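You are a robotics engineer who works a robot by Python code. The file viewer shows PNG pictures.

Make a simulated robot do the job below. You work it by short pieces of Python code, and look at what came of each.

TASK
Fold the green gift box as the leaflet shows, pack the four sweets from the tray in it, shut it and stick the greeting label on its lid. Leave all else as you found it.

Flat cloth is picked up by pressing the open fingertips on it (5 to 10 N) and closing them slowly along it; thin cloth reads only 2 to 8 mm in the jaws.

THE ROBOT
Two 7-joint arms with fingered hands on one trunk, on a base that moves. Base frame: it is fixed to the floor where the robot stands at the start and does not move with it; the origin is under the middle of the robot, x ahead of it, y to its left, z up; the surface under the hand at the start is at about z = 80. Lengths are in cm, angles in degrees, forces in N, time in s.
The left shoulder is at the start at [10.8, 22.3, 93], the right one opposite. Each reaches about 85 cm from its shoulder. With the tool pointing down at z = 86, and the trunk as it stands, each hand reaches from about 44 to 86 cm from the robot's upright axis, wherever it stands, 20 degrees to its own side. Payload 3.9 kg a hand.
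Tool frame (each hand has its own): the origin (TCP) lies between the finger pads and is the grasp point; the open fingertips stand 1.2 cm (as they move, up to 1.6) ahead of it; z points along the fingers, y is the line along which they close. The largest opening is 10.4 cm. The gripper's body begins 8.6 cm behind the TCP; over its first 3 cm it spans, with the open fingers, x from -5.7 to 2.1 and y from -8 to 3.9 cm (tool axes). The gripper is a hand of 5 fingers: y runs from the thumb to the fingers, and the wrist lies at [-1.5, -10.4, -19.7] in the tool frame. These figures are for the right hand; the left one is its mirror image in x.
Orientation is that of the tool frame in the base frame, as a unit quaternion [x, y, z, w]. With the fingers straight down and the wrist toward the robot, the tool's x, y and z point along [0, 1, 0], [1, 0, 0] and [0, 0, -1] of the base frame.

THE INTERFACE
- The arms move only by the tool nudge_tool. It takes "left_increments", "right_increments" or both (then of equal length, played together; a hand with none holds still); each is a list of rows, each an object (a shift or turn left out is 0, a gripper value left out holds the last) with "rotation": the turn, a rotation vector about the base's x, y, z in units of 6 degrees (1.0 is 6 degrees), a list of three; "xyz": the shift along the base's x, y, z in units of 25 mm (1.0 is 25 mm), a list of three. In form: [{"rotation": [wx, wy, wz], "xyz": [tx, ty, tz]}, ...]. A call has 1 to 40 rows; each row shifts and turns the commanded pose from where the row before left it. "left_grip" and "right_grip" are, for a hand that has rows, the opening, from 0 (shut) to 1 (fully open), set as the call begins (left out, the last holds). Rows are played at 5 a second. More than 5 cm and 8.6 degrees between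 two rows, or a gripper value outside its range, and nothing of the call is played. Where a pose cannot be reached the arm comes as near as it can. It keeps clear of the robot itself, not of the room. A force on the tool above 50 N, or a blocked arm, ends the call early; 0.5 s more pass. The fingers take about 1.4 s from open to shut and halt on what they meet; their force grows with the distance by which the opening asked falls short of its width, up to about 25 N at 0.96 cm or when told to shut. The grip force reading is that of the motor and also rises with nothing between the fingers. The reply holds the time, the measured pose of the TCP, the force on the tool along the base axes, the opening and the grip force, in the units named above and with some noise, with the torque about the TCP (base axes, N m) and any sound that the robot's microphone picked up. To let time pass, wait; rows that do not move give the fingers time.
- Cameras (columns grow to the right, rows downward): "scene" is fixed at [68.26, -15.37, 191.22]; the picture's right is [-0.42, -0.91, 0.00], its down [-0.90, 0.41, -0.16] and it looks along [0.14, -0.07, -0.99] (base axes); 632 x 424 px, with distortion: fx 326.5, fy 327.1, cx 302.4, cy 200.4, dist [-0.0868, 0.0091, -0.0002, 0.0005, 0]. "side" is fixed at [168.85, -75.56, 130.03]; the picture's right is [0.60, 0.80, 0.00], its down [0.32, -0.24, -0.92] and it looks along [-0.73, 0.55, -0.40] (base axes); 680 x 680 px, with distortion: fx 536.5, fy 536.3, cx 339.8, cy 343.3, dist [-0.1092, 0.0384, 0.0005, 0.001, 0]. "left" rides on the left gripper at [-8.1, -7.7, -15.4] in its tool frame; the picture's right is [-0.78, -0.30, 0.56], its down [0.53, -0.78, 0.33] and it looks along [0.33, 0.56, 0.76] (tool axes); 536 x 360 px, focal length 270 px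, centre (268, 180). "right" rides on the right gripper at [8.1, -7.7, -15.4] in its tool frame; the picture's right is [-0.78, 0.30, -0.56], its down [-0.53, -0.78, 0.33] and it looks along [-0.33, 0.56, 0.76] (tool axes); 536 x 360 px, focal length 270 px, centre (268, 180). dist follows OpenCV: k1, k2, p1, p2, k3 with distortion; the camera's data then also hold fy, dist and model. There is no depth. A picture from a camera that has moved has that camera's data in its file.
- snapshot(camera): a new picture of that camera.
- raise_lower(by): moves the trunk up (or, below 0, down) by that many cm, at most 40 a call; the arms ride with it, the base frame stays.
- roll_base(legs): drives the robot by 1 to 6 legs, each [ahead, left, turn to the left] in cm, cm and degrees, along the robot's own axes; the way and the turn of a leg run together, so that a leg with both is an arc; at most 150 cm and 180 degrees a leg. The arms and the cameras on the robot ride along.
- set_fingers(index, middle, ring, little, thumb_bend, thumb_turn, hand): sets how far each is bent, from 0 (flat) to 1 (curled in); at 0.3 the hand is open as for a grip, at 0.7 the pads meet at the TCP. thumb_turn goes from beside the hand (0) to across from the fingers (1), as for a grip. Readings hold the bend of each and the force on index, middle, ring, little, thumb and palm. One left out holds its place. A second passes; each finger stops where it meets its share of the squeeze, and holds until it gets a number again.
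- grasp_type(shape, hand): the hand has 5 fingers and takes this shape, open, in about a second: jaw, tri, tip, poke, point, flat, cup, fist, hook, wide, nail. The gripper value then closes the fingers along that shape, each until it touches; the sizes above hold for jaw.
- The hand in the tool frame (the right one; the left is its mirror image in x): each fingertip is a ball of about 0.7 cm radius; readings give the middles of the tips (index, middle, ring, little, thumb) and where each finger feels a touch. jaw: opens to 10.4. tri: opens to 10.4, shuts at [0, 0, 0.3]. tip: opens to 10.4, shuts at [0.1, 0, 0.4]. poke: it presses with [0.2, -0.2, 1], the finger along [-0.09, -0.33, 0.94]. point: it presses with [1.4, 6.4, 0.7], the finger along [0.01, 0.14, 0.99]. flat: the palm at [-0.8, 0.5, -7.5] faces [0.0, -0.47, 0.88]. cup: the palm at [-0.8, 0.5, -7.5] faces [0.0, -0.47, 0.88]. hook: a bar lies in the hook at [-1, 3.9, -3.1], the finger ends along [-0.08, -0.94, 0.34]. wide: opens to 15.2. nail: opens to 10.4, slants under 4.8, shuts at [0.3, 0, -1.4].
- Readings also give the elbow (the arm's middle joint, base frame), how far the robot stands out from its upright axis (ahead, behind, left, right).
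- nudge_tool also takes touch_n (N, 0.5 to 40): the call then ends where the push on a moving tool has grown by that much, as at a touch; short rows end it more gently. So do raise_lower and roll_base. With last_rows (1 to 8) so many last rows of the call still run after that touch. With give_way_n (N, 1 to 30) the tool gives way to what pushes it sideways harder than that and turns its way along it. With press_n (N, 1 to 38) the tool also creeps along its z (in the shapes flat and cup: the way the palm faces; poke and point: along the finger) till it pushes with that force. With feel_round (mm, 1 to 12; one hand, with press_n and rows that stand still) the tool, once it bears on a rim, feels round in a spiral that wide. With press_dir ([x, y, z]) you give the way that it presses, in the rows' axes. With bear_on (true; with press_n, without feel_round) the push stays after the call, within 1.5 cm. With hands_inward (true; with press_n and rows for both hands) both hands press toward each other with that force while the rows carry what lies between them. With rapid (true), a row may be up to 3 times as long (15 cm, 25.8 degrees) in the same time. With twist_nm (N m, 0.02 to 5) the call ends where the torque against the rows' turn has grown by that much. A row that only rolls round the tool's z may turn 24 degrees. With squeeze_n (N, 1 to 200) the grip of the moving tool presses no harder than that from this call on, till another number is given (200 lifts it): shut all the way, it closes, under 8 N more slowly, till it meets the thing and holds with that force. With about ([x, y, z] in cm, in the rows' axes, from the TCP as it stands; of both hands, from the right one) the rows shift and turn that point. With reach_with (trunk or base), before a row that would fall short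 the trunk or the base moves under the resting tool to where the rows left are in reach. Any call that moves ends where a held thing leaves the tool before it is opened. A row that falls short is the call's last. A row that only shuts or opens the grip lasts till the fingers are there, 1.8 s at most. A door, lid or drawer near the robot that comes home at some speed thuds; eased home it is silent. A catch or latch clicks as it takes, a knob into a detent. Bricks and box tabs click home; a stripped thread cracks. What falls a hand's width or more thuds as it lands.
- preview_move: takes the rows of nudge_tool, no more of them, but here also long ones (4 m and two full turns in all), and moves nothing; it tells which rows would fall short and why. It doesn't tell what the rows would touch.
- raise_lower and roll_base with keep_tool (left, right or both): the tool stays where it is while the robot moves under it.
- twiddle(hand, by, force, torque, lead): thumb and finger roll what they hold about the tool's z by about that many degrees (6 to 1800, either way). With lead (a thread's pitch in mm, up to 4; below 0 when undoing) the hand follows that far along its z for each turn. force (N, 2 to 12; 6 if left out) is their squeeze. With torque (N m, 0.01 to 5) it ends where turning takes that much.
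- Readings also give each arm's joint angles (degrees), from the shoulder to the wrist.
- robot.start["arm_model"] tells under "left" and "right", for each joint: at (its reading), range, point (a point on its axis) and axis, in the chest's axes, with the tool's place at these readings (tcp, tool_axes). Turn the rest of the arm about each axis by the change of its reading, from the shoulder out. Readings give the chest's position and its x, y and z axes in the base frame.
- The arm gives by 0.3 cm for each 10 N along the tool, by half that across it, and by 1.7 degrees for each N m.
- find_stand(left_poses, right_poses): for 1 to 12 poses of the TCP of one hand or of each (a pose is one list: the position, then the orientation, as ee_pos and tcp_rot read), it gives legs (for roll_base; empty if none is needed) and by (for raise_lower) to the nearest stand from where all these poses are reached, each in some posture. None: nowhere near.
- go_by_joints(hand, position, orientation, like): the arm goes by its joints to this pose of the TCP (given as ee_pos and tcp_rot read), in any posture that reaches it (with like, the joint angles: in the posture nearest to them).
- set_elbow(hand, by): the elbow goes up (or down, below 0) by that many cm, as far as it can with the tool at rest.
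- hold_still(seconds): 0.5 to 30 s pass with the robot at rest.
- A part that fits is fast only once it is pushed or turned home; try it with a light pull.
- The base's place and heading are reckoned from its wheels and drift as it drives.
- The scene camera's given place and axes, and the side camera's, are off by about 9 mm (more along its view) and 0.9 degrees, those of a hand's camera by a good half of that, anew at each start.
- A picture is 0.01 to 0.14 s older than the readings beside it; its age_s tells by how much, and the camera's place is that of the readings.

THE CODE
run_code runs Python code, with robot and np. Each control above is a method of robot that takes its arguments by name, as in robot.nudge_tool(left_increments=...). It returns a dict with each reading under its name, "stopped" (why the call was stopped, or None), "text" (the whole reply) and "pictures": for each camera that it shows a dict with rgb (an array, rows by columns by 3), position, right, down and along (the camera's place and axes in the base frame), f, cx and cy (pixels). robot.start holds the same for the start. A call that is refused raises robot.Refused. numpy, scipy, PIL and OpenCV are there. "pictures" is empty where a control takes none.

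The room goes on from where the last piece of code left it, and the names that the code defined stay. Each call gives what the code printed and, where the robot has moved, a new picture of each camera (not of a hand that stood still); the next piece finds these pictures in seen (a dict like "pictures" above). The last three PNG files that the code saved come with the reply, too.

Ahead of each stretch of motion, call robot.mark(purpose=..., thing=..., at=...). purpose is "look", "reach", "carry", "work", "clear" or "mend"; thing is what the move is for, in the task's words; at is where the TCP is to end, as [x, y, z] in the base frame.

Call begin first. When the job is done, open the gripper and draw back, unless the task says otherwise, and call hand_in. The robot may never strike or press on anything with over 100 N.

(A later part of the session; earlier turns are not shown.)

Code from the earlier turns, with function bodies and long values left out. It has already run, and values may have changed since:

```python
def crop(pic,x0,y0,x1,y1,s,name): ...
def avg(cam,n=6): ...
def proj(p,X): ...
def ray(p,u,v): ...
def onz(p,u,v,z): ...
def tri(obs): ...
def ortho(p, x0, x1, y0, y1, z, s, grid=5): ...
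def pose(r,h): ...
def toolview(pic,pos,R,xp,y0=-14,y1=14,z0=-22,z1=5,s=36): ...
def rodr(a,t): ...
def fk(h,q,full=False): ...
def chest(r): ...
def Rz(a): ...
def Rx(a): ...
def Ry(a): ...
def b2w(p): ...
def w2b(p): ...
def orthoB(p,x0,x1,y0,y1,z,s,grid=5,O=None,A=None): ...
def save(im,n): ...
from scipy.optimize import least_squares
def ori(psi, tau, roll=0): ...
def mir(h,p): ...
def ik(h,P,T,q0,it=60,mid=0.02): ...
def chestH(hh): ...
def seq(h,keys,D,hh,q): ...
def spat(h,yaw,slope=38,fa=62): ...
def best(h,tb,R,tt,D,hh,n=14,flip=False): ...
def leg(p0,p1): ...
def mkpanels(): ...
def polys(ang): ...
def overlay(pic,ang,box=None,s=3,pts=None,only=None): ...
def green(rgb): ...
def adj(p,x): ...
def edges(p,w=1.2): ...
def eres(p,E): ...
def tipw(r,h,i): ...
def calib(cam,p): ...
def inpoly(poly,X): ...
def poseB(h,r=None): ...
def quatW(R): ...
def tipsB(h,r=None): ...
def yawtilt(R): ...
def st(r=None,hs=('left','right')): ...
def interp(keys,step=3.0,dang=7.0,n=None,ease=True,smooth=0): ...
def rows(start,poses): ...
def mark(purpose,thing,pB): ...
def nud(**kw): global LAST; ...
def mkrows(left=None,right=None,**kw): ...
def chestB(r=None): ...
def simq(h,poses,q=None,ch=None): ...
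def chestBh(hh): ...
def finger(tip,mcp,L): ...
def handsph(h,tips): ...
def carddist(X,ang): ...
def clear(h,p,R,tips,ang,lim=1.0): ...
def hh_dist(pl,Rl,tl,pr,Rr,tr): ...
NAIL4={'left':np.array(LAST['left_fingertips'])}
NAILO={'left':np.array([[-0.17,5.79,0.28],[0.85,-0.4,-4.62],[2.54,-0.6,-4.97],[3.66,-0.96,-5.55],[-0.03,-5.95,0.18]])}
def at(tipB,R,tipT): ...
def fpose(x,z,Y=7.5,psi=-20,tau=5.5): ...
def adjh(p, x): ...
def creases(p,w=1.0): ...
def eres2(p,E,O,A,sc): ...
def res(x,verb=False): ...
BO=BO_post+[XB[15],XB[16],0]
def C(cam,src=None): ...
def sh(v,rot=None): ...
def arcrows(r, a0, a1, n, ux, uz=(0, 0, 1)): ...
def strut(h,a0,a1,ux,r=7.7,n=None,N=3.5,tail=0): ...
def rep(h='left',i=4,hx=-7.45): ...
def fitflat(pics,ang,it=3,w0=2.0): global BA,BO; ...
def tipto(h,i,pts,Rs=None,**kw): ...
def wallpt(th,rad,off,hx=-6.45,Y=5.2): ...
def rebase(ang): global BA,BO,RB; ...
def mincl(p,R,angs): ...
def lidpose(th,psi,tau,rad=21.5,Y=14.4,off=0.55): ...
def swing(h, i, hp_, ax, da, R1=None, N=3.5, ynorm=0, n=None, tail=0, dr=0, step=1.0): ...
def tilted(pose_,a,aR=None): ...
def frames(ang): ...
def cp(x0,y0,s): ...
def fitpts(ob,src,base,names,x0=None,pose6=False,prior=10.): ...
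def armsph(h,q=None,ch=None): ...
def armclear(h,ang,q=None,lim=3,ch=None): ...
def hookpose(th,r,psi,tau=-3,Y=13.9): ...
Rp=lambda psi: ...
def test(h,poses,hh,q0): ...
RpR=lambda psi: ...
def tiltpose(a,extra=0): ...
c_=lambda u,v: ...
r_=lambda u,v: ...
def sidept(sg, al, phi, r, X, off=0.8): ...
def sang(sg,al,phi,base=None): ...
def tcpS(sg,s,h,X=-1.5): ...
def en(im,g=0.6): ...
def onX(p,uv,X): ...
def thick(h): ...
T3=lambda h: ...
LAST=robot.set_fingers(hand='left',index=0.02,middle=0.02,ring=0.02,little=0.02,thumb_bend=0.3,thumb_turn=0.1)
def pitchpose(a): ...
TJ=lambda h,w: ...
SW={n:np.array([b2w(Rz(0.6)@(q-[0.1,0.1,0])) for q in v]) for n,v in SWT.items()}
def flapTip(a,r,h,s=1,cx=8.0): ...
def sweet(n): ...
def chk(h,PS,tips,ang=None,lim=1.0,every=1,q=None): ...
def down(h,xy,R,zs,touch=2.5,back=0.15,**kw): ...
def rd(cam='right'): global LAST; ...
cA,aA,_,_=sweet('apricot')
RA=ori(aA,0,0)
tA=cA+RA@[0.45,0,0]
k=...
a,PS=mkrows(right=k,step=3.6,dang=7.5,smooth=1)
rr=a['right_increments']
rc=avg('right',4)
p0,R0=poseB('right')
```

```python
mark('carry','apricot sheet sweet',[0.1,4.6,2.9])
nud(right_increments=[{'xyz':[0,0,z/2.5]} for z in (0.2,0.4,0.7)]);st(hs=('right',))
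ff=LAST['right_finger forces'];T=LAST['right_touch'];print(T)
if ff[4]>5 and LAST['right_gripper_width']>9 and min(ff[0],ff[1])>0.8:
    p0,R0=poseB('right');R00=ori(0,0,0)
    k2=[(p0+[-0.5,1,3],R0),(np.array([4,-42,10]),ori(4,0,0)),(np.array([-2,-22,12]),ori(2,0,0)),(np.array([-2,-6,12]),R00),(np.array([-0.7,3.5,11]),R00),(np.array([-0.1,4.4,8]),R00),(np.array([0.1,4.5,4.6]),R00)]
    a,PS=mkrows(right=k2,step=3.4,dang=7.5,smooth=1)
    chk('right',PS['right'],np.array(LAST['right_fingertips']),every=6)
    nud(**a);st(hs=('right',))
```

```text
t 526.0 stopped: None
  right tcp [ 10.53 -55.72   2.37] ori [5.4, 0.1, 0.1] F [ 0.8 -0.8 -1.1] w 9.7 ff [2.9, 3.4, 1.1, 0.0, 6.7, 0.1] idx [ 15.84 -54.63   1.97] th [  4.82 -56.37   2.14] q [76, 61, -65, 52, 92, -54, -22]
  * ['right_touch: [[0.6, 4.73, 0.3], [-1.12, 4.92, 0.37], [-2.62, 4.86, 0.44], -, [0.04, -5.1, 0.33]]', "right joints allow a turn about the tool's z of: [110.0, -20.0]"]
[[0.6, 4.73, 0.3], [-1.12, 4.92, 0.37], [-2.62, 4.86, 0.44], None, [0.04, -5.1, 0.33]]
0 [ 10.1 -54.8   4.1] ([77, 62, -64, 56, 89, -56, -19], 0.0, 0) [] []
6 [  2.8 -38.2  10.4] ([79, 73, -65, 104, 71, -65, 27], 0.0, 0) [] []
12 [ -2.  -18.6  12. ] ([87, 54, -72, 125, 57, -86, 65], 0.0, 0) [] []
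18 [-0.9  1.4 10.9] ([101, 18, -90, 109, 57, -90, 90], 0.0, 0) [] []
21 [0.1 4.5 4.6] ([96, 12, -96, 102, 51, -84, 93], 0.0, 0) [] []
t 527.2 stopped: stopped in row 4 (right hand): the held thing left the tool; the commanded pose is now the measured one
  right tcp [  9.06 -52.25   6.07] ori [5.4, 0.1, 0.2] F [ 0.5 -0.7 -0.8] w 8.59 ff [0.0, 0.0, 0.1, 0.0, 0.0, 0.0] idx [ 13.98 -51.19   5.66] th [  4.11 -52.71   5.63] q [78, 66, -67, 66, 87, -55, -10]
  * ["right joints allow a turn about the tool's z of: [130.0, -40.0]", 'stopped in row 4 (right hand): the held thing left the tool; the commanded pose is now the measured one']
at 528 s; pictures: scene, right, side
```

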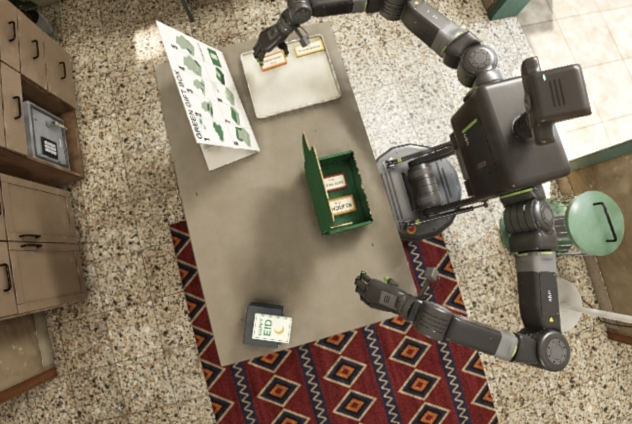

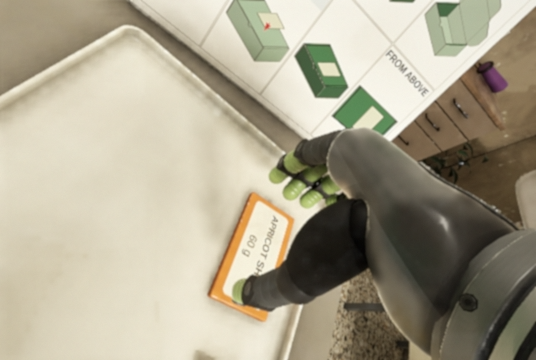

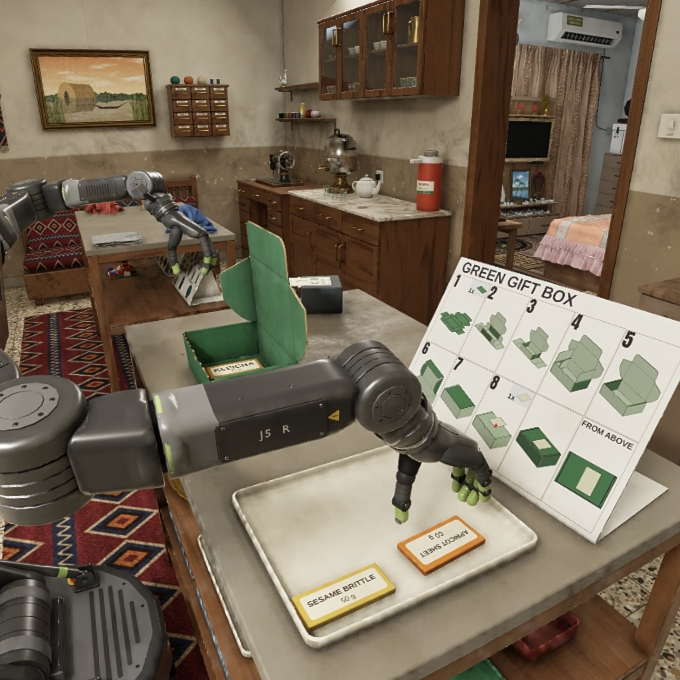

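```python
rc=C('right',{'right':avg('right',8)});sd=C('side',{'side':avg('side',10)})
save(overlay(sd,None,(380,500,500,590),9),'a.png')
save(overlay(rc,None,(190,180,310,330),6),'b.png')
```

```text
at 530 s; pictures: a.png, b.png
```

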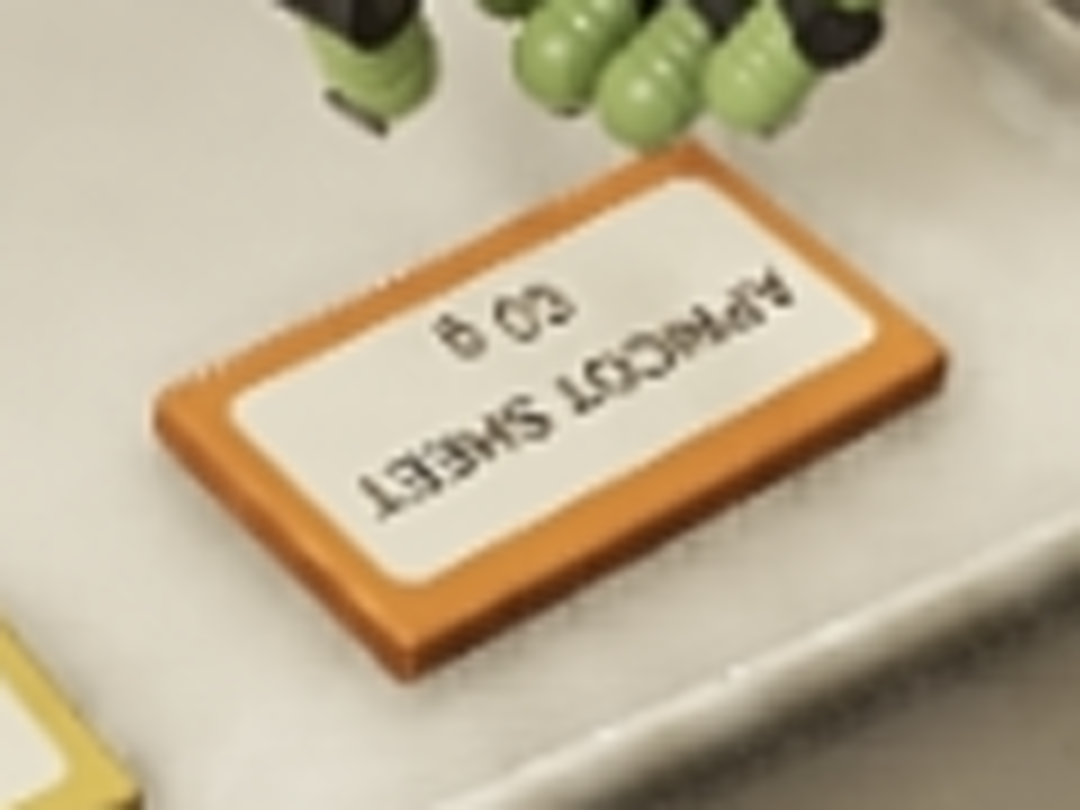

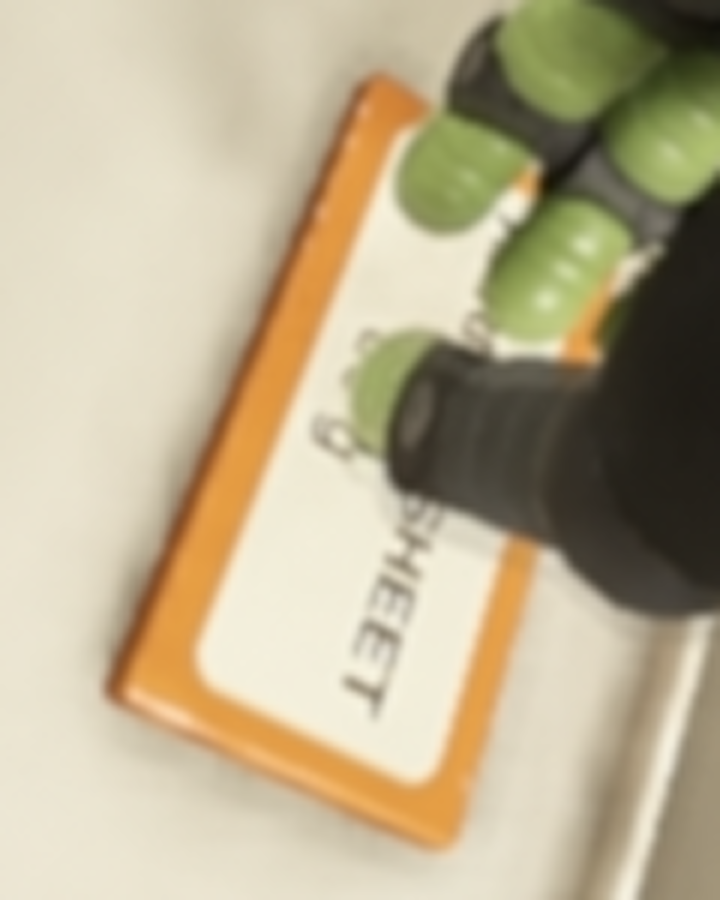

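```python
s9=cp(380,500,9);l6=cp(190,180,6)
for nm,a_,b_ in [('fl',s9(155,402),l6(122,698)),('fr',s9(405,655),l6(452,846)),('bl',s9(690,137),l6(378,68)),('label fl',s9(228,408),l6(190,670)),('label fr',s9(408,592),l6(432,795))]:
    X,e=tri([(sd,*a_),(rc,*b_)]);print(nm,np.round(w2b(X),2),e)
top=[onz(sd,*s9(*uv),BO[2]+1.25) for uv in [(690,137),(950,350),(405,655),(152,402)]]
for uv,t in [((403,686),top[2]),((943,382),top[1]),((156,432),top[3])]:
    zs=np.linspace(0,1.5,31);d=[np.linalg.norm(proj(sd,t-[0,0,z])-s9(*uv)) for z in zs];print('thick',zs[np.argmin(d)],min(d))
SW['apricot']=np.array(top);print(sweet('apricot'))
print(robot.start['arm_model']['right'])
print(NAIL4,NAILO)
```

```text
fl [  3.69 -52.56   1.47] [array([ 0.8, -0.3]), array([-1.2,  1.1])]
fr [  4.23 -57.76   1.39] [array([ 1.1, -0.5]), array([-1.3,  1.4])]
bl [ 13.41 -51.64   1.49] [array([ 0.3, -0.3]), array([-0.5,  0.5])]
label fl [  4.41 -53.18   1.57] [array([ 0.5, -0.2]), array([-0.7,  0.6])]
label fr [  4.65 -57.08   1.63] [array([ 0.6, -0.3]), array([-0.7,  0.8])]
thick 0.55 0.1808606774310325
thick 0.6000000000000001 0.14386975305016522
thick 0.55 0.71110876049853
(array([  8.84436206, -54.5312117 ,   1.25      ]), np.float64(5.481152328963731), np.float64(9.9118392166004), np.float64(5.281846592896592))
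{'at': [123.87, 73.64, -41.58, 125.5, -79.86, 114.71, -128.71], 'range': [[-66.0, 170.0], [-23.0, 147.0], [-147.0, 147.0], [2.0, 144.0], [-164.0, 164.0], [-115.0, 115.0], [-172.0, 172.0]], 'point': [[3.9, -15.22, -0.51], [3.89, -22.17, -0.5], [6.18, -31.6, 1.06], [11.74, -53.22, 6.66], [11.8, -47.69, 14.85], [10.85, -33.08, 29.29], [15.48, -33.09, 26.33]], 'axis': [[-0.0005, -1.0, 0.0014], [0.5597, -0.0015, -0.8287], [0.2329, -0.9594, 0.159], [-0.9664, -0.21, 0.1485], [-0.0465, 0.7104, 0.7023], [-0.4192, 0.6243, -0.6592], [0.8431, -0.0017, -0.5378]], 'slides': [False, False, False, False, False, False, False], 'tcp': [27.53, -31.62, 14.46], 'tool_axes': [[0.0007, 1.0, -0.0021], [0.9369, 0.0001, 0.3497], [0.3497, -0.0022, -0.9369]]}
{'left': array([[-0.12,  2.69, -1.35],
       [ 0.91, -0.46, -4.7 ],
       [ 2.49, -0.7 , -5.55],
       [ 3.66, -0.9 , -6.12],
       [-0.08, -2.81, -1.46]]), 'right': array([[ 0.12,  2.69, -1.35],
       [-0.91, -0.46, -4.7 ],
       [-2.49, -0.7 , -5.55],
       [-3.66, -0.9 , -6.12],
       [ 0.08, -2.81, -1.46]])} {'left': array([[-0.17,  5.79,  0.28],
       [ 0.85, -0.4 , -4.62],
       [ 2.54, -0.6 , -4.97],
       [ 3.66, -0.96, -5.55],
       [-0.03, -5.95,  0.18]]), 'right': array([[ 0.17,  5.79,  0.28],
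       [-0.85, -0.4 , -4.62],
       [-2.54, -0.6 , -4.97],
       [-3.66, -0.96, -5.55],
       [ 0.03, -5.95,  0.18]])}
at 530 s; pictures: none, as the robot has not moved
```

```python
cA,aA,_,_=sweet('apricot');cA=cA+[-0.1,0.1,0];RA=ori(aA-90,-1,0)
k=[(np.array([cA[0],cA[1]+0.6,5.5]),ori(-50,0,0)),(np.array([cA[0],cA[1]+0.1,3.0]),RA)]
a,PS=mkrows(right=k,step=3.4,dang=8)
q=chk('right',PS['right'],TJ('right',6.6),every=4)
k2=[k[-1],(np.array([cA[0]-1,cA[1]+2,6]),ori(-70,0,0)),(np.array([2,-38,11]),ori(-5,0,0)),(np.array([-3.5,-14,12.3]),ori(60,0,-2)),(np.array([-0.8,2.2,11.8]),ori(90,0,-2.5)),(np.array([0,3.5,8]),ori(90,0,-2.5)),(np.array([0.1,4.2,4.4]),ori(90,0,-2.5))]
chk('right',interp(k2,step=3.6,dang=7.5,smooth=1),TJ('right',5),every=5,q=q)
mark('mend','apricot sheet sweet on the tray',[cA[0],cA[1],1.5])
nud(**a,right_grip=6.7/15.2);st(hs=('right',));print(np.round(tipsB('right'),2))
rc=avg('right',4)
save(overlay(C('right',{'right':rc}),None,None,2,pts=np.vstack([SW['apricot'],SW['sesame']])),'a.png')
```

```text
0 [  9.  -52.4   6. ] ([78, 67, -67, 67, 84, -56, -4], 0.0, 0) [] []
4 [  8.9 -53.2   5.7] ([79, 66, -69, 75, 59, -62, 40], 0.0, 0) [] []
8 [  8.7 -54.    4.9] ([80, 60, -71, 73, 46, -79, 71], 0.0, 0) [] []
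12 [  8.7 -54.3   3. ] ([82, 51, -74, 60, 44, -91, 92], 0.0, 0) [] []
0 [  8.4 -53.7   4. ] ([83, 53, -75, 65, 45, -90, 90], 0.0, 0) [] []
5 [  5.4 -46.5   8.1] ([85, 67, -75, 94, 51, -80, 70], 0.0, 0) [] []
10 [  2.1 -37.9  10.8] ([85, 74, -72, 108, 65, -68, 41], 0.0, 0) [] []
15 [ -1.1 -24.5  11.7] ([85, 67, -70, 116, 78, -64, 16], 0.0, 0) [] []
20 [-2.8 -9.7 12.2] ([86, 46, -70, 110, 90, -67, -8], 0.0, 0) [] []
24 [-0.4  2.7  9.3] ([85, 23, -73, 90, 94, -68, -29], 0.0, 0) [] ['fore/tuck 2.0']
25 [-0.   3.7  6.6] ([83, 21, -74, 88, 92, -66, -30], 0.0, 0) ['wristj/tuck 0.8'] ['fore/tuck 1.8']
26 [0.1 4.2 4.4] ([81, 20, -74, 87, 90, -65, -31], 0.0, 0) ['wristj/tuck 0.9'] ['fore/tuck 1.8']
t 532.8 stopped: None
  right tcp [  8.75 -54.41   2.91] ori [-84.7, -0.8, -0.4] F [ 1.  -0.3  0.3] w 6.98 ff [0.0, 0.0, 0.0, 0.0, 0.0, 0.1] idx [  9.73 -58.4    2.42] th [  8.32 -50.31   2.54] q [82, 51, -74, 60, 44, -91, 92]
  * ["right joints allow a turn about the tool's z of: [30.0, -120.0]"]
[[  9.73 -58.4    2.42]
 [  8.06 -58.51   2.45]
 [  6.28 -58.74   2.8 ]
 [  4.82 -58.97   4.04]
 [  8.32 -50.31   2.54]]
at 533 s; pictures: scene, right, side, a.png
```

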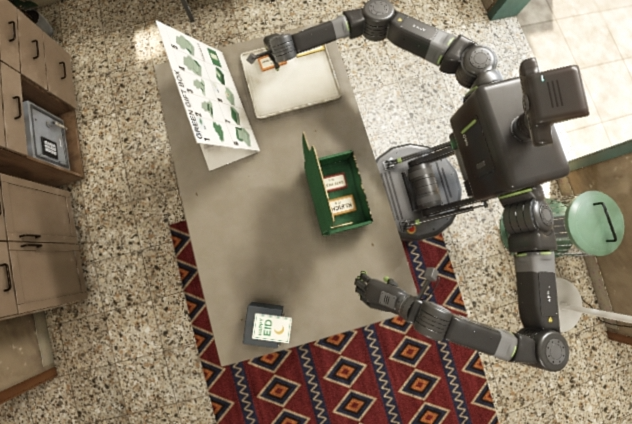

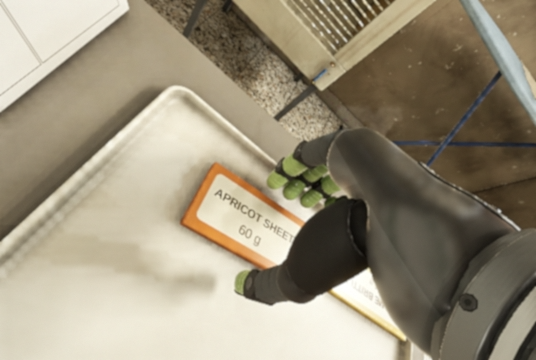

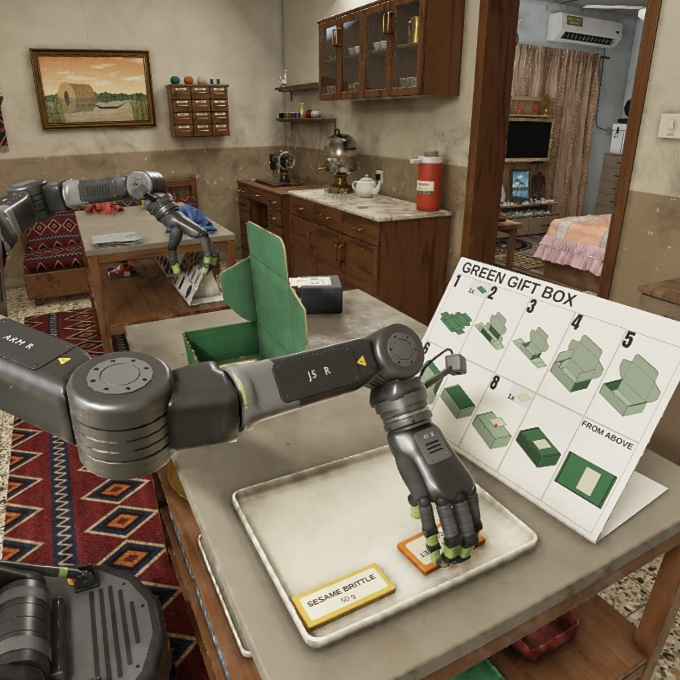

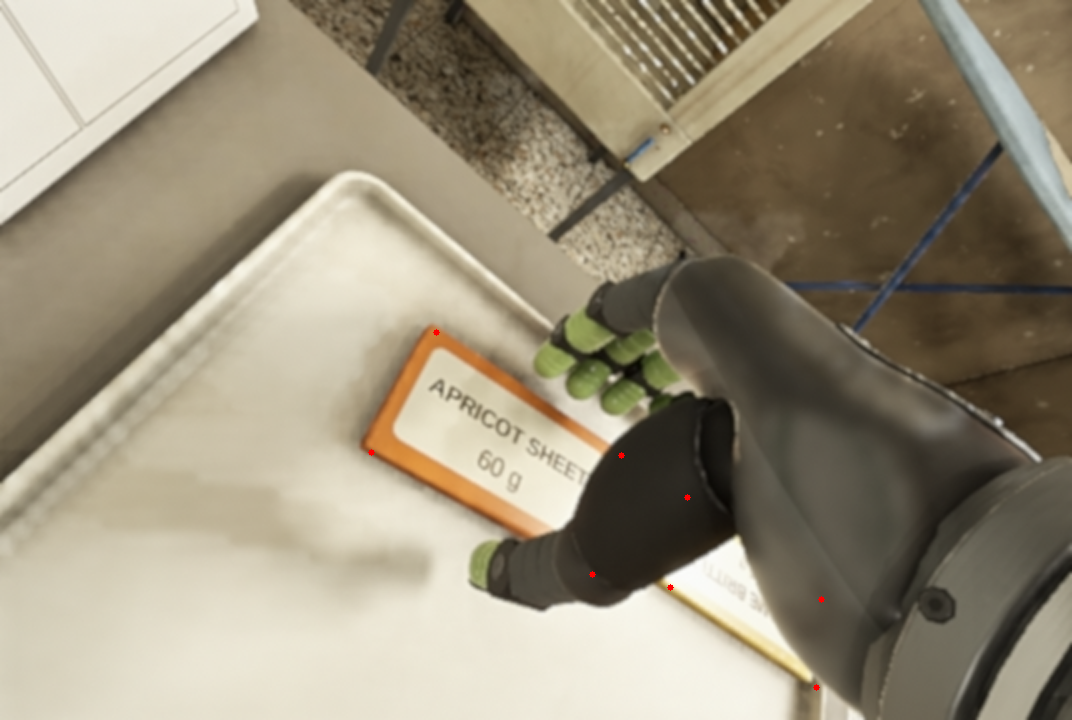

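```python
RA=ori(aA-90,-1.6,0)
down('right',[8.9,-54.4],RA,[2.1,1.8,1.6,1.45,1.3,1.15],touch=2,back=0.02);st(hs=('right',));print(np.round(tipsB('right'),2))
T=tipsB('right')
if max(T[0,2],T[1,2],T[4,2])<1.33:
    nud(right_increments=[{}],right_grip=0,squeeze_n=8);st(hs=('right',));print(np.round(tipsB('right'),2))
```

```text
t 535.0 stopped: None
  right tcp [  9.01 -54.47   1.77] ori [-84.2, -1.5, 0.2] F [ 0.3  0.8 -0.5] w 7.0 ff [0.0, 0.0, 0.1, 0.0, 0.0, 0.1] idx [ 10.03 -58.44   1.23] th [  8.56 -50.37   1.45] q [81, 51, -74, 59, 44, -88, 92]
  * ["right joints allow a turn about the tool's z of: [30.0, -120.0]", 'a touch in row 5; it went on from row 7']
[[ 10.03 -58.44   1.23]
 [  8.41 -58.44   1.19]
 [  6.58 -58.82   1.58]
 [  5.12 -59.08   2.8 ]
 [  8.56 -50.37   1.45]]
at 535 s; pictures: scene, right, side
```

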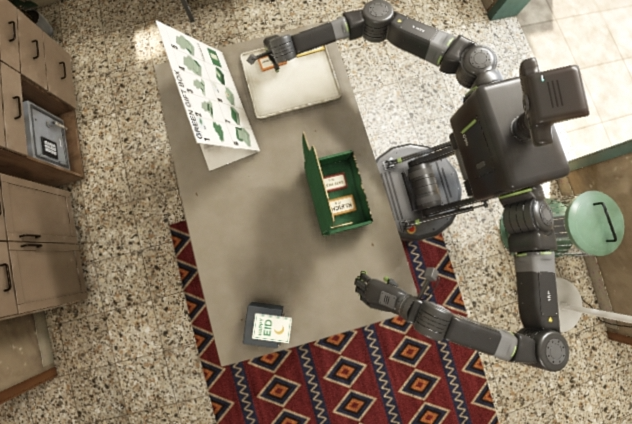

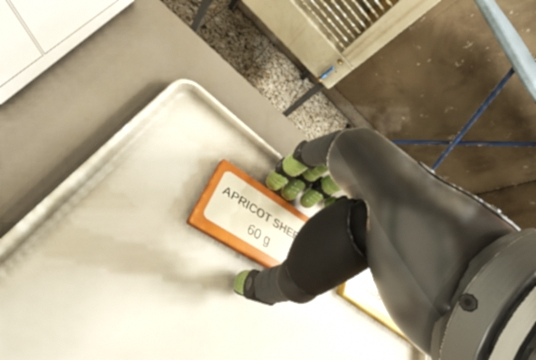

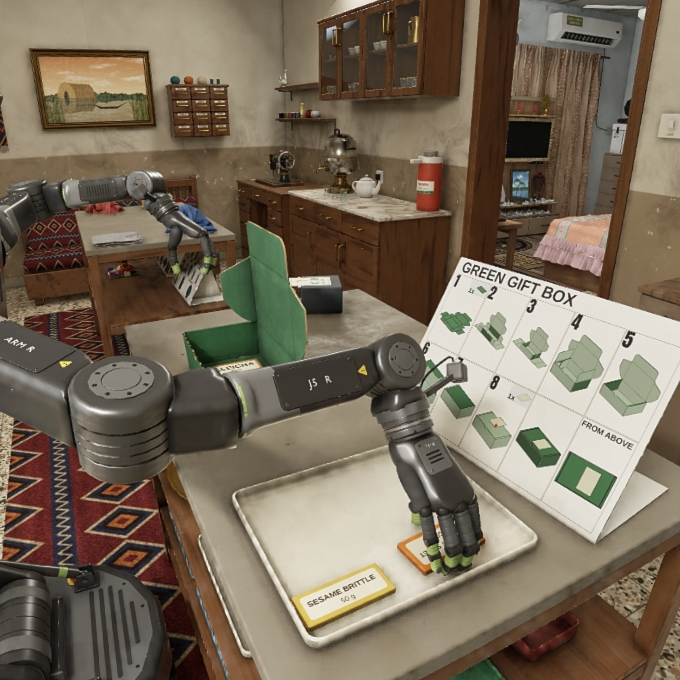

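```python
p0,R0=poseB('right');tt=np.array(LAST['right_fingertips'][1]);t=p0+R0@tt
RA=ori(aA-90,0.6,0)
nud(right_increments=rows((p0,R0),[at(t+[0,0.05,-0.03],RA,tt)])+[{}]*6,right_grip=0,squeeze_n=8);st(hs=('right',));print(np.round(tipsB('right'),2),np.round(LAST['right_fingertips'],2))
```

```text
t 537.4 stopped: None
  right tcp [  9.11 -54.38   1.56] ori [-84.8, 0.5, -0.1] F [0.5 0.3 1.4] w 4.9 ff [5.3, 2.1, 1.3, 0.0, 7.6, 0.1] idx [  9.92 -57.18   1.1 ] th [  8.87 -50.78   1.25] q [81, 50, -75, 60, 42, -89, 93]
  * ['left_mean force: [0.05, -0.04, 0.1]', 'right_mean force: [0.0, 0.09, 0.79]', 'right_touch: [[0.61, 2.41, 0.53], [-1.14, 2.28, 0.39], [-2.81, 2.24, 0.29], -, [0.0, -3.17, 0.32]]', "right joints allow a turn about the tool's z of: [30.0, -120.0]"]
[[  9.92 -57.18   1.1 ]
 [  8.24 -57.31   1.17]
 [  6.59 -57.43   1.58]
 [  5.18 -59.09   2.78]
 [  8.87 -50.78   1.25]] [[ 0.55  2.86  0.48]
 [-1.13  2.83  0.42]
 [-2.79  2.81  0.01]
 [-4.34  4.34 -1.17]
 [ 0.09 -3.61  0.28]]
at 537 s; pictures: scene, right, side
```

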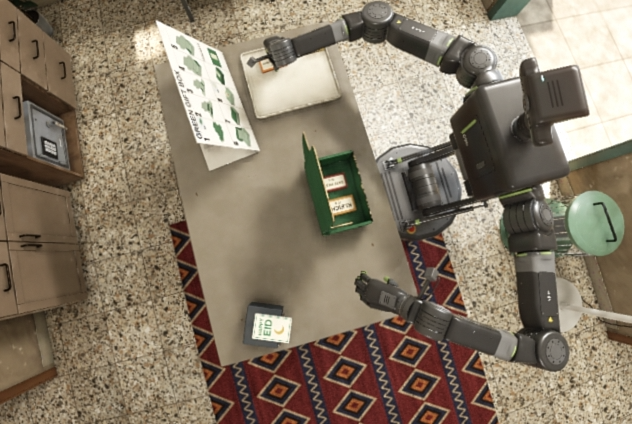

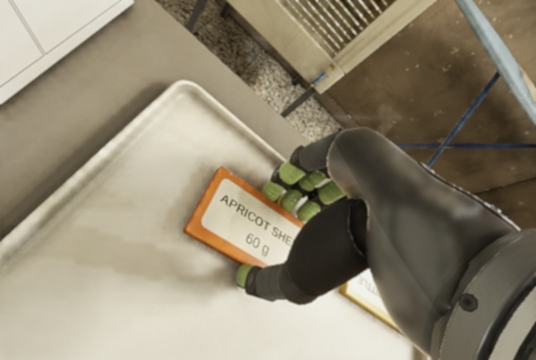

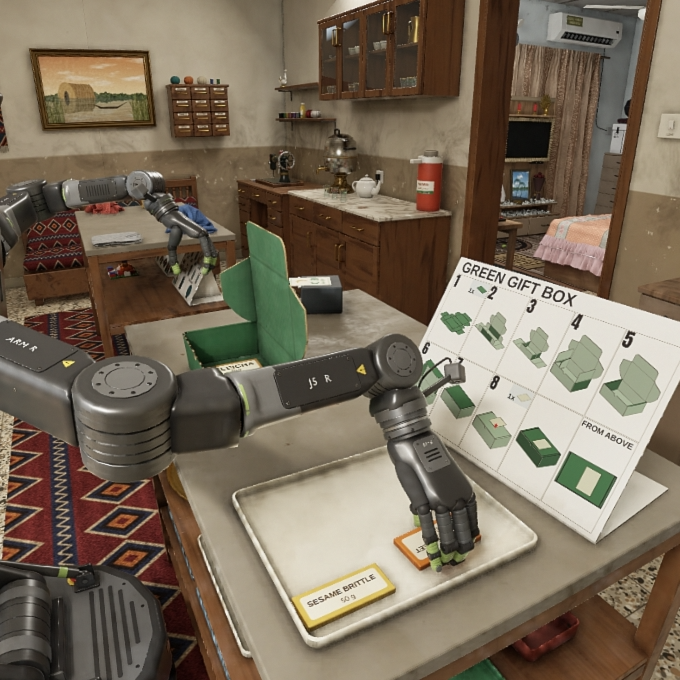

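```python
p0,R0=poseB('right')
k2=[(p0+[0,0.1,0.7],R0),(p0+[-1,2,1.7],ori(-72,0.5,0)),(np.array([4,-43,3.4]),ori(-20,0.5,0))]
a,PS=mkrows(right=k2,step=1.5,dang=7,smooth=1)
mark('carry','apricot sheet sweet',[0.1,4.6,2.9])
nud(**a);st(hs=('right',));print(np.round(LAST['right_fingertips'],2))
```

```text
t 541.0 stopped: None
  right tcp [  3.54 -42.93   2.91] ori [-19.6, 0.2, 0.1] F [-1.4  0.3 -2.4] w 4.96 ff [4.8, 2.0, 0.4, 0.0, 7.4, 0.1] idx [  6.42 -43.37   2.44] th [  0.13 -41.6    2.49] q [75, 73, -74, 101, 53, -62, 55]
  * ['right_touch: [[0.57, 2.39, 0.41], [-1.07, 2.35, 0.53], [-2.71, 2.25, 0.59], -, [0.02, -3.16, 0.41]]', "right joints allow a turn about the tool's z of: [160.0, -140.0]"]
[[ 0.55  2.86  0.48]
 [-1.13  2.83  0.42]
 [-2.82  2.63  0.01]
 [-4.34  4.34 -1.17]
 [ 0.1  -3.66  0.41]]
at 541 s; pictures: scene, right, side
```

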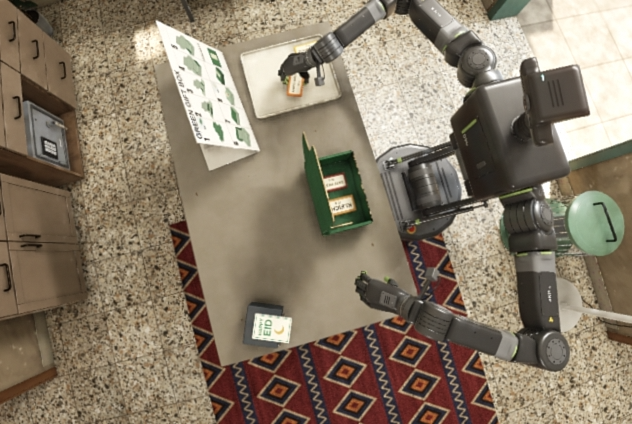

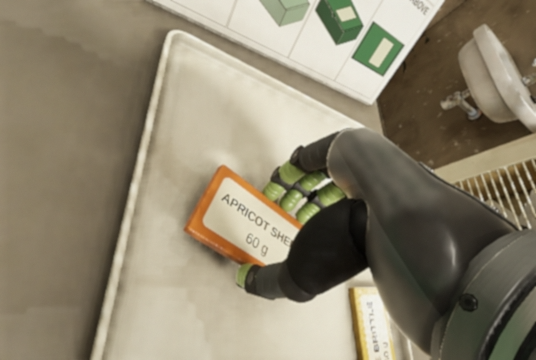

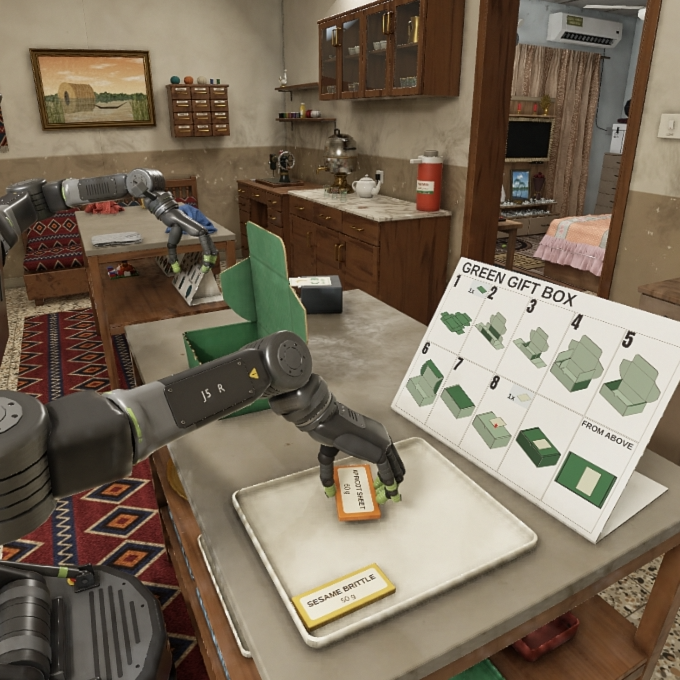

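```python
RP2=ori(90,0.5,-3)
k2=[(np.array([1,-34,5.2]),ori(8,0.5,0)),(np.array([-2,-21,11]),ori(45,0.5,-1)),(np.array([-2.3,-8,11.5]),ori(76,0.5,-2)),(np.array([-0.8,1.8,10]),RP2),(np.array([0,3.7,7.5]),RP2),(np.array([0.2,4.5,4.2]),RP2)]
a,PS=mkrows(right=k2,step=3.2,dang=7,smooth=1)
chk('right',PS['right'],np.array(LAST['right_fingertips']),every=6)
nud(**a);st(hs=('right',))
```

```text
0 [  3.1 -41.5   3.3] ([75, 73, -74, 103, 54, -62, 52], 0.0, 0) [] []
6 [ -0.4 -27.8   8. ] ([78, 70, -69, 114, 74, -59, 18], 0.0, 0) [] []
12 [ -2.2 -11.7  11.4] ([84, 49, -68, 109, 91, -67, -11], 0.0, 0) [] []
18 [0.  3.9 6.1] ([82, 21, -73, 88, 91, -66, -31], 0.0, 0) ['wristj/tuck 1.0'] ['fore/tuck 1.8']
19 [0.2 4.5 4.2] ([80, 20, -73, 87, 89, -65, -31], 0.0, 0) ['wristj/tuck 0.9'] ['fore/tuck 1.9']
t 542.9 stopped: stopped in row 8 (right hand): the held thing left the tool; the commanded pose is now the measured one
  right tcp [  0.98 -31.27   7.35] ori [15.9, 0.5, -0.6] F [-0.1  0.1 -0.3] w 2.51 ff [0.0, 0.0, 0.0, 0.0, 0.0, 0.0] idx [  2.46 -30.26   6.94] th [ -1.1  -31.91   7.05] q [79, 72, -72, 112, 69, -58, 26]
  * ["right joints allow a turn about the tool's z of: [150.0, -180.0]", 'stopped in row 8 (right hand): the held thing left the tool; the commanded pose is now the measured one']
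at 543 s; pictures: scene, right, left, side
```

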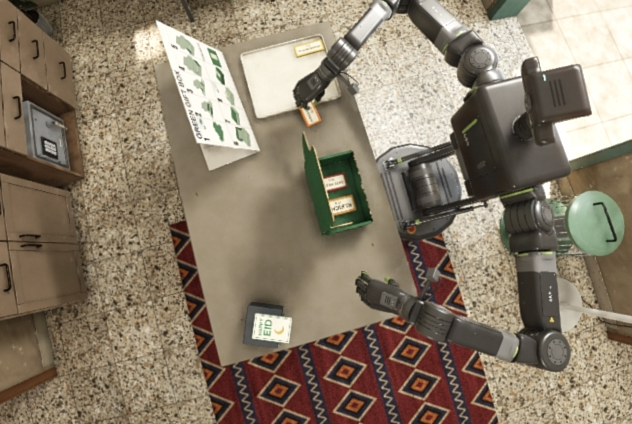

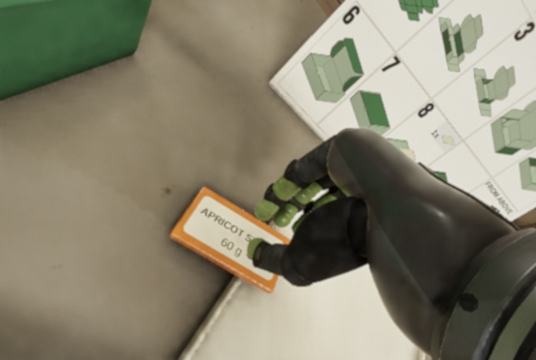

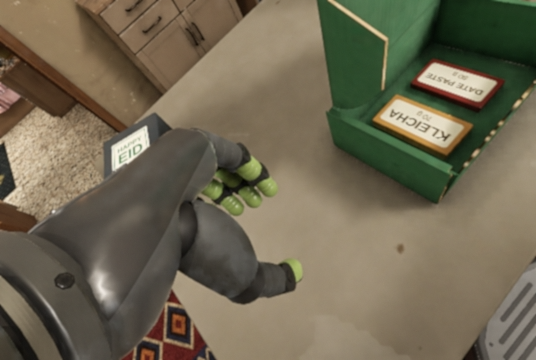

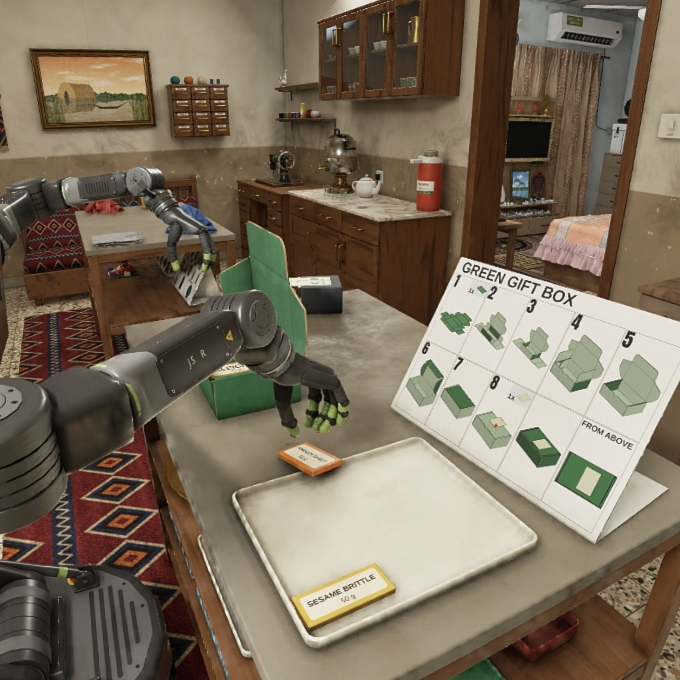

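```python
rc=C('right',{'right':avg('right',8)});sd=C('side',{'side':avg('side',10)});sc=C('scene',{'scene':avg('scene',10)})
save(overlay(sd,None,(265,420,365,495),10),'a.png')
save(overlay(rc,None,(150,170,310,320),6),'b.png')
save(overlay(sc,None,(280,80,350,140),12),'c.png')
print(T3('right'))
```

```text
[[ 0.56  2.3   0.45]
 [-1.1   2.3   0.4 ]
 [-2.7   2.3   0.  ]
 [-4.2   2.4  -1.3 ]
 [ 0.1  -2.3   0.3 ]]
at 544 s; pictures: a.png, b.png, c.png
```

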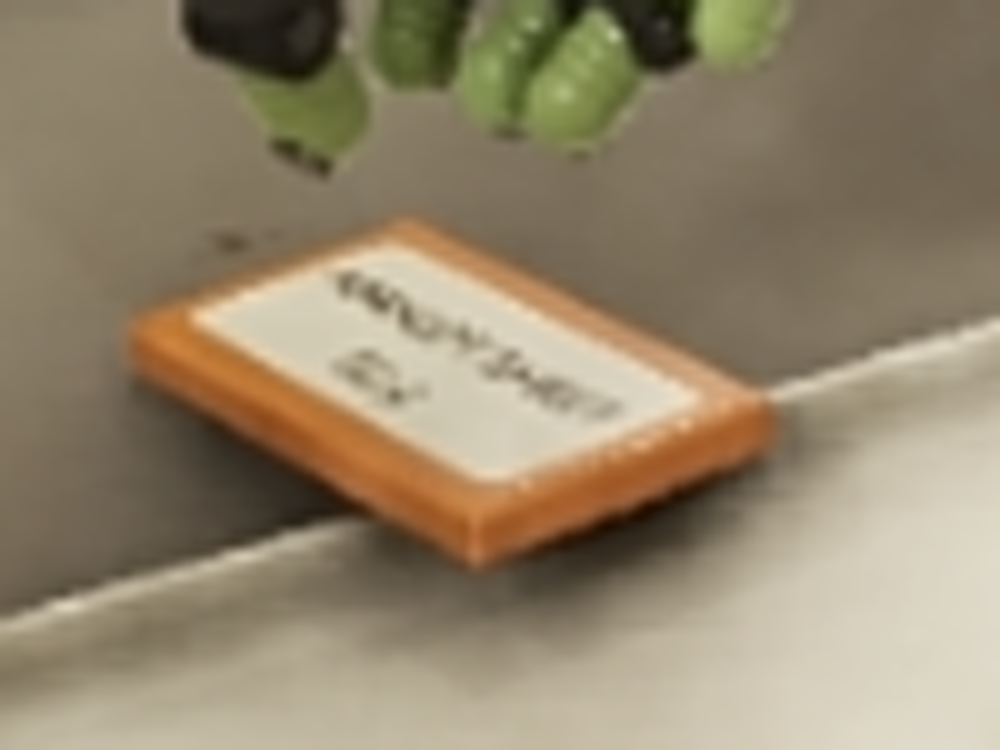

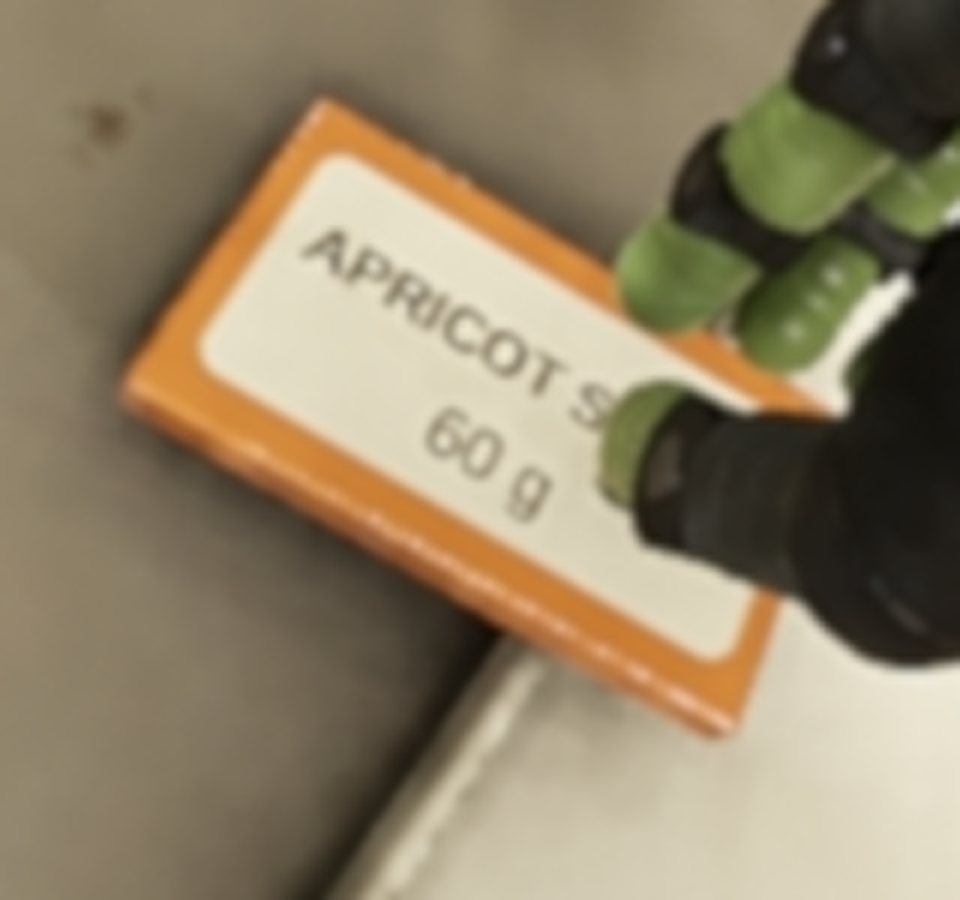

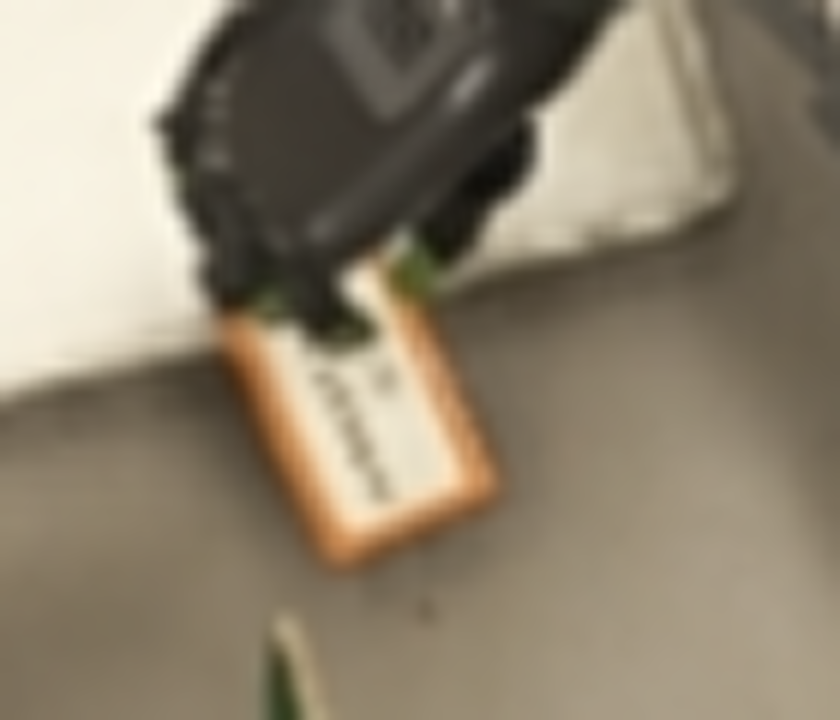

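```python
s10=cp(265,420,10);l6=cp(150,170,6);c12=cp(280,80,12)
# block coords: x along length (+ toward the table end), y across (+ toward far side), z up; top z=+t/2
def blk(x,u,v,w): 
    Rb=Rz(x[3])@Ry(x[4])@Rx(x[5]);return x[:3]+Rb@np.array([u*9.75/2,v*5.25/2,w*x[6]/2])
obs=[(sd,(1,-1,1),s10(408,213)),(sd,(1,1,1),s10(128,330)),(sd,(-1,1,1),s10(478,515)),(sd,(-1,-1,1),s10(778,400)),(sd,(-1,1,-1),s10(478,577)),(sd,(-1,-1,-1),s10(774,452)),(sd,(1,1,-1),s10(130,372)),
(rc,(1,-1,1),l6(325,93)),(rc,(1,1,1),l6(120,392)),(rc,(-1,1,1),l6(738,735)),(sc,(1,-1,1),c12(335,580)),(sc,(1,1,1),c12(506,492))]
f=lambda x:np.ravel([proj(p,b2w(blk(x,*k)))-uv for p,k,uv in obs])
sol=least_squares(f,[0,-31,1.5,105,12,0,0.9]);xb=sol.x;print(np.round(xb,2),np.round(sol.fun,1))
print([np.round(blk(xb,u,v,-1),2) for u in(1,-1) for v in (1,-1)])
for uv in [(40,615),(330,527),(800,392),(980,328)]: print('rim',np.round(w2b(onz(sd,*s10(*uv),BO[2]+1.65)),1))
```

```text
[  1.1  -31.61   1.7  100.74  11.59   0.63   0.83] [-0.5  0.4 -0.5 -0.3 -0.5  1.  -1.  -0.4  0.3  0.1  0.  -0.5  0.1  0.4
 -0.5  0.9  0.9 -1.2 -0.  -0.5  0.6 -1.9 -0.3 -0.6]
[array([ -2.36, -27.48,   0.34]), array([  2.8 , -26.51,   0.29]), array([ -0.58, -36.87,   2.3 ]), array([  4.58, -35.9 ,   2.25])]
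rim [ -6.2 -34.1   1.7]
rim [ -1.7 -34.    1.7]
rim [  5.9 -34.1   1.7]
rim [  9.2 -33.9   1.7]
at 544 s; pictures: none, as the robot has not moved
```

```python
RA=ori(xb[3]-90,0,-11.6);cA=np.array([xb[0],xb[1],1.55]);tA=cA-RA@[-0.1,0,0.28]
mark('mend','apricot sheet sweet',tA)
LAST=robot.grasp_type(shape='tri',hand='right');st(hs=('right',));print(np.round(LAST['right_fingertips'],2))
k=[(tA+[0,0,2.2],RA)]
a,PS=mkrows(right=k,step=1.2,dang=4)
nud(**a,right_grip=7.0/10.4);st(hs=('right',));print(np.round(LAST['right_fingertips'],2));print(np.round(tipsB('right'),2),np.round(tA,2))
```

```text
t 544.5 stopped: None
  right tcp [  0.96 -31.26   7.34] ori [15.8, 0.5, -0.6] F [ 0.   0.4 -0.6] w 9.82 ff [0.0, 0.0, 0.1, 0.0, 0.0, 0.0] idx [  5.83 -28.98   6.87] th [ -4.51 -32.8    7.1 ] q [79, 72, -72, 112, 69, -58, 26]
[[ 0.88  5.3   0.51]
 [-0.92  5.7   0.55]
 [-2.46 -0.78 -5.47]
 [-3.55 -0.93 -5.79]
 [ 0.01 -5.68  0.19]]
t 546.0 stopped: None
  right tcp [  1.15 -31.31   4.14] ori [11.2, 0.1, -11.4] F [-0.1 -0.3  0. ] w 7.08 ff [0.0, 0.1, 0.0, 0.1, 0.0, 0.1] idx [  5.14 -29.68   3.53] th [ -3.02 -32.17   3.8 ] q [76, 68, -76, 116, 50, -65, 38]
  * ["right joints allow a turn about the tool's z of: [130.0, -200.0]"]
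[[ 0.93  4.23  0.44]
 [-0.95  4.24  0.38]
 [-2.51 -0.69 -5.64]
 [-3.68 -0.91 -6.27]
 [ 0.03 -4.26  0.34]]
[[  5.14 -29.68   3.53]
 [  5.51 -31.47   3.96]
 [  0.73 -32.77  10.16]
 [  0.71 -33.81  11.01]
 [ -3.02 -32.17   3.8 ]] [  1.07 -31.46   1.8 ]
at 546 s; pictures: scene, right, side
```

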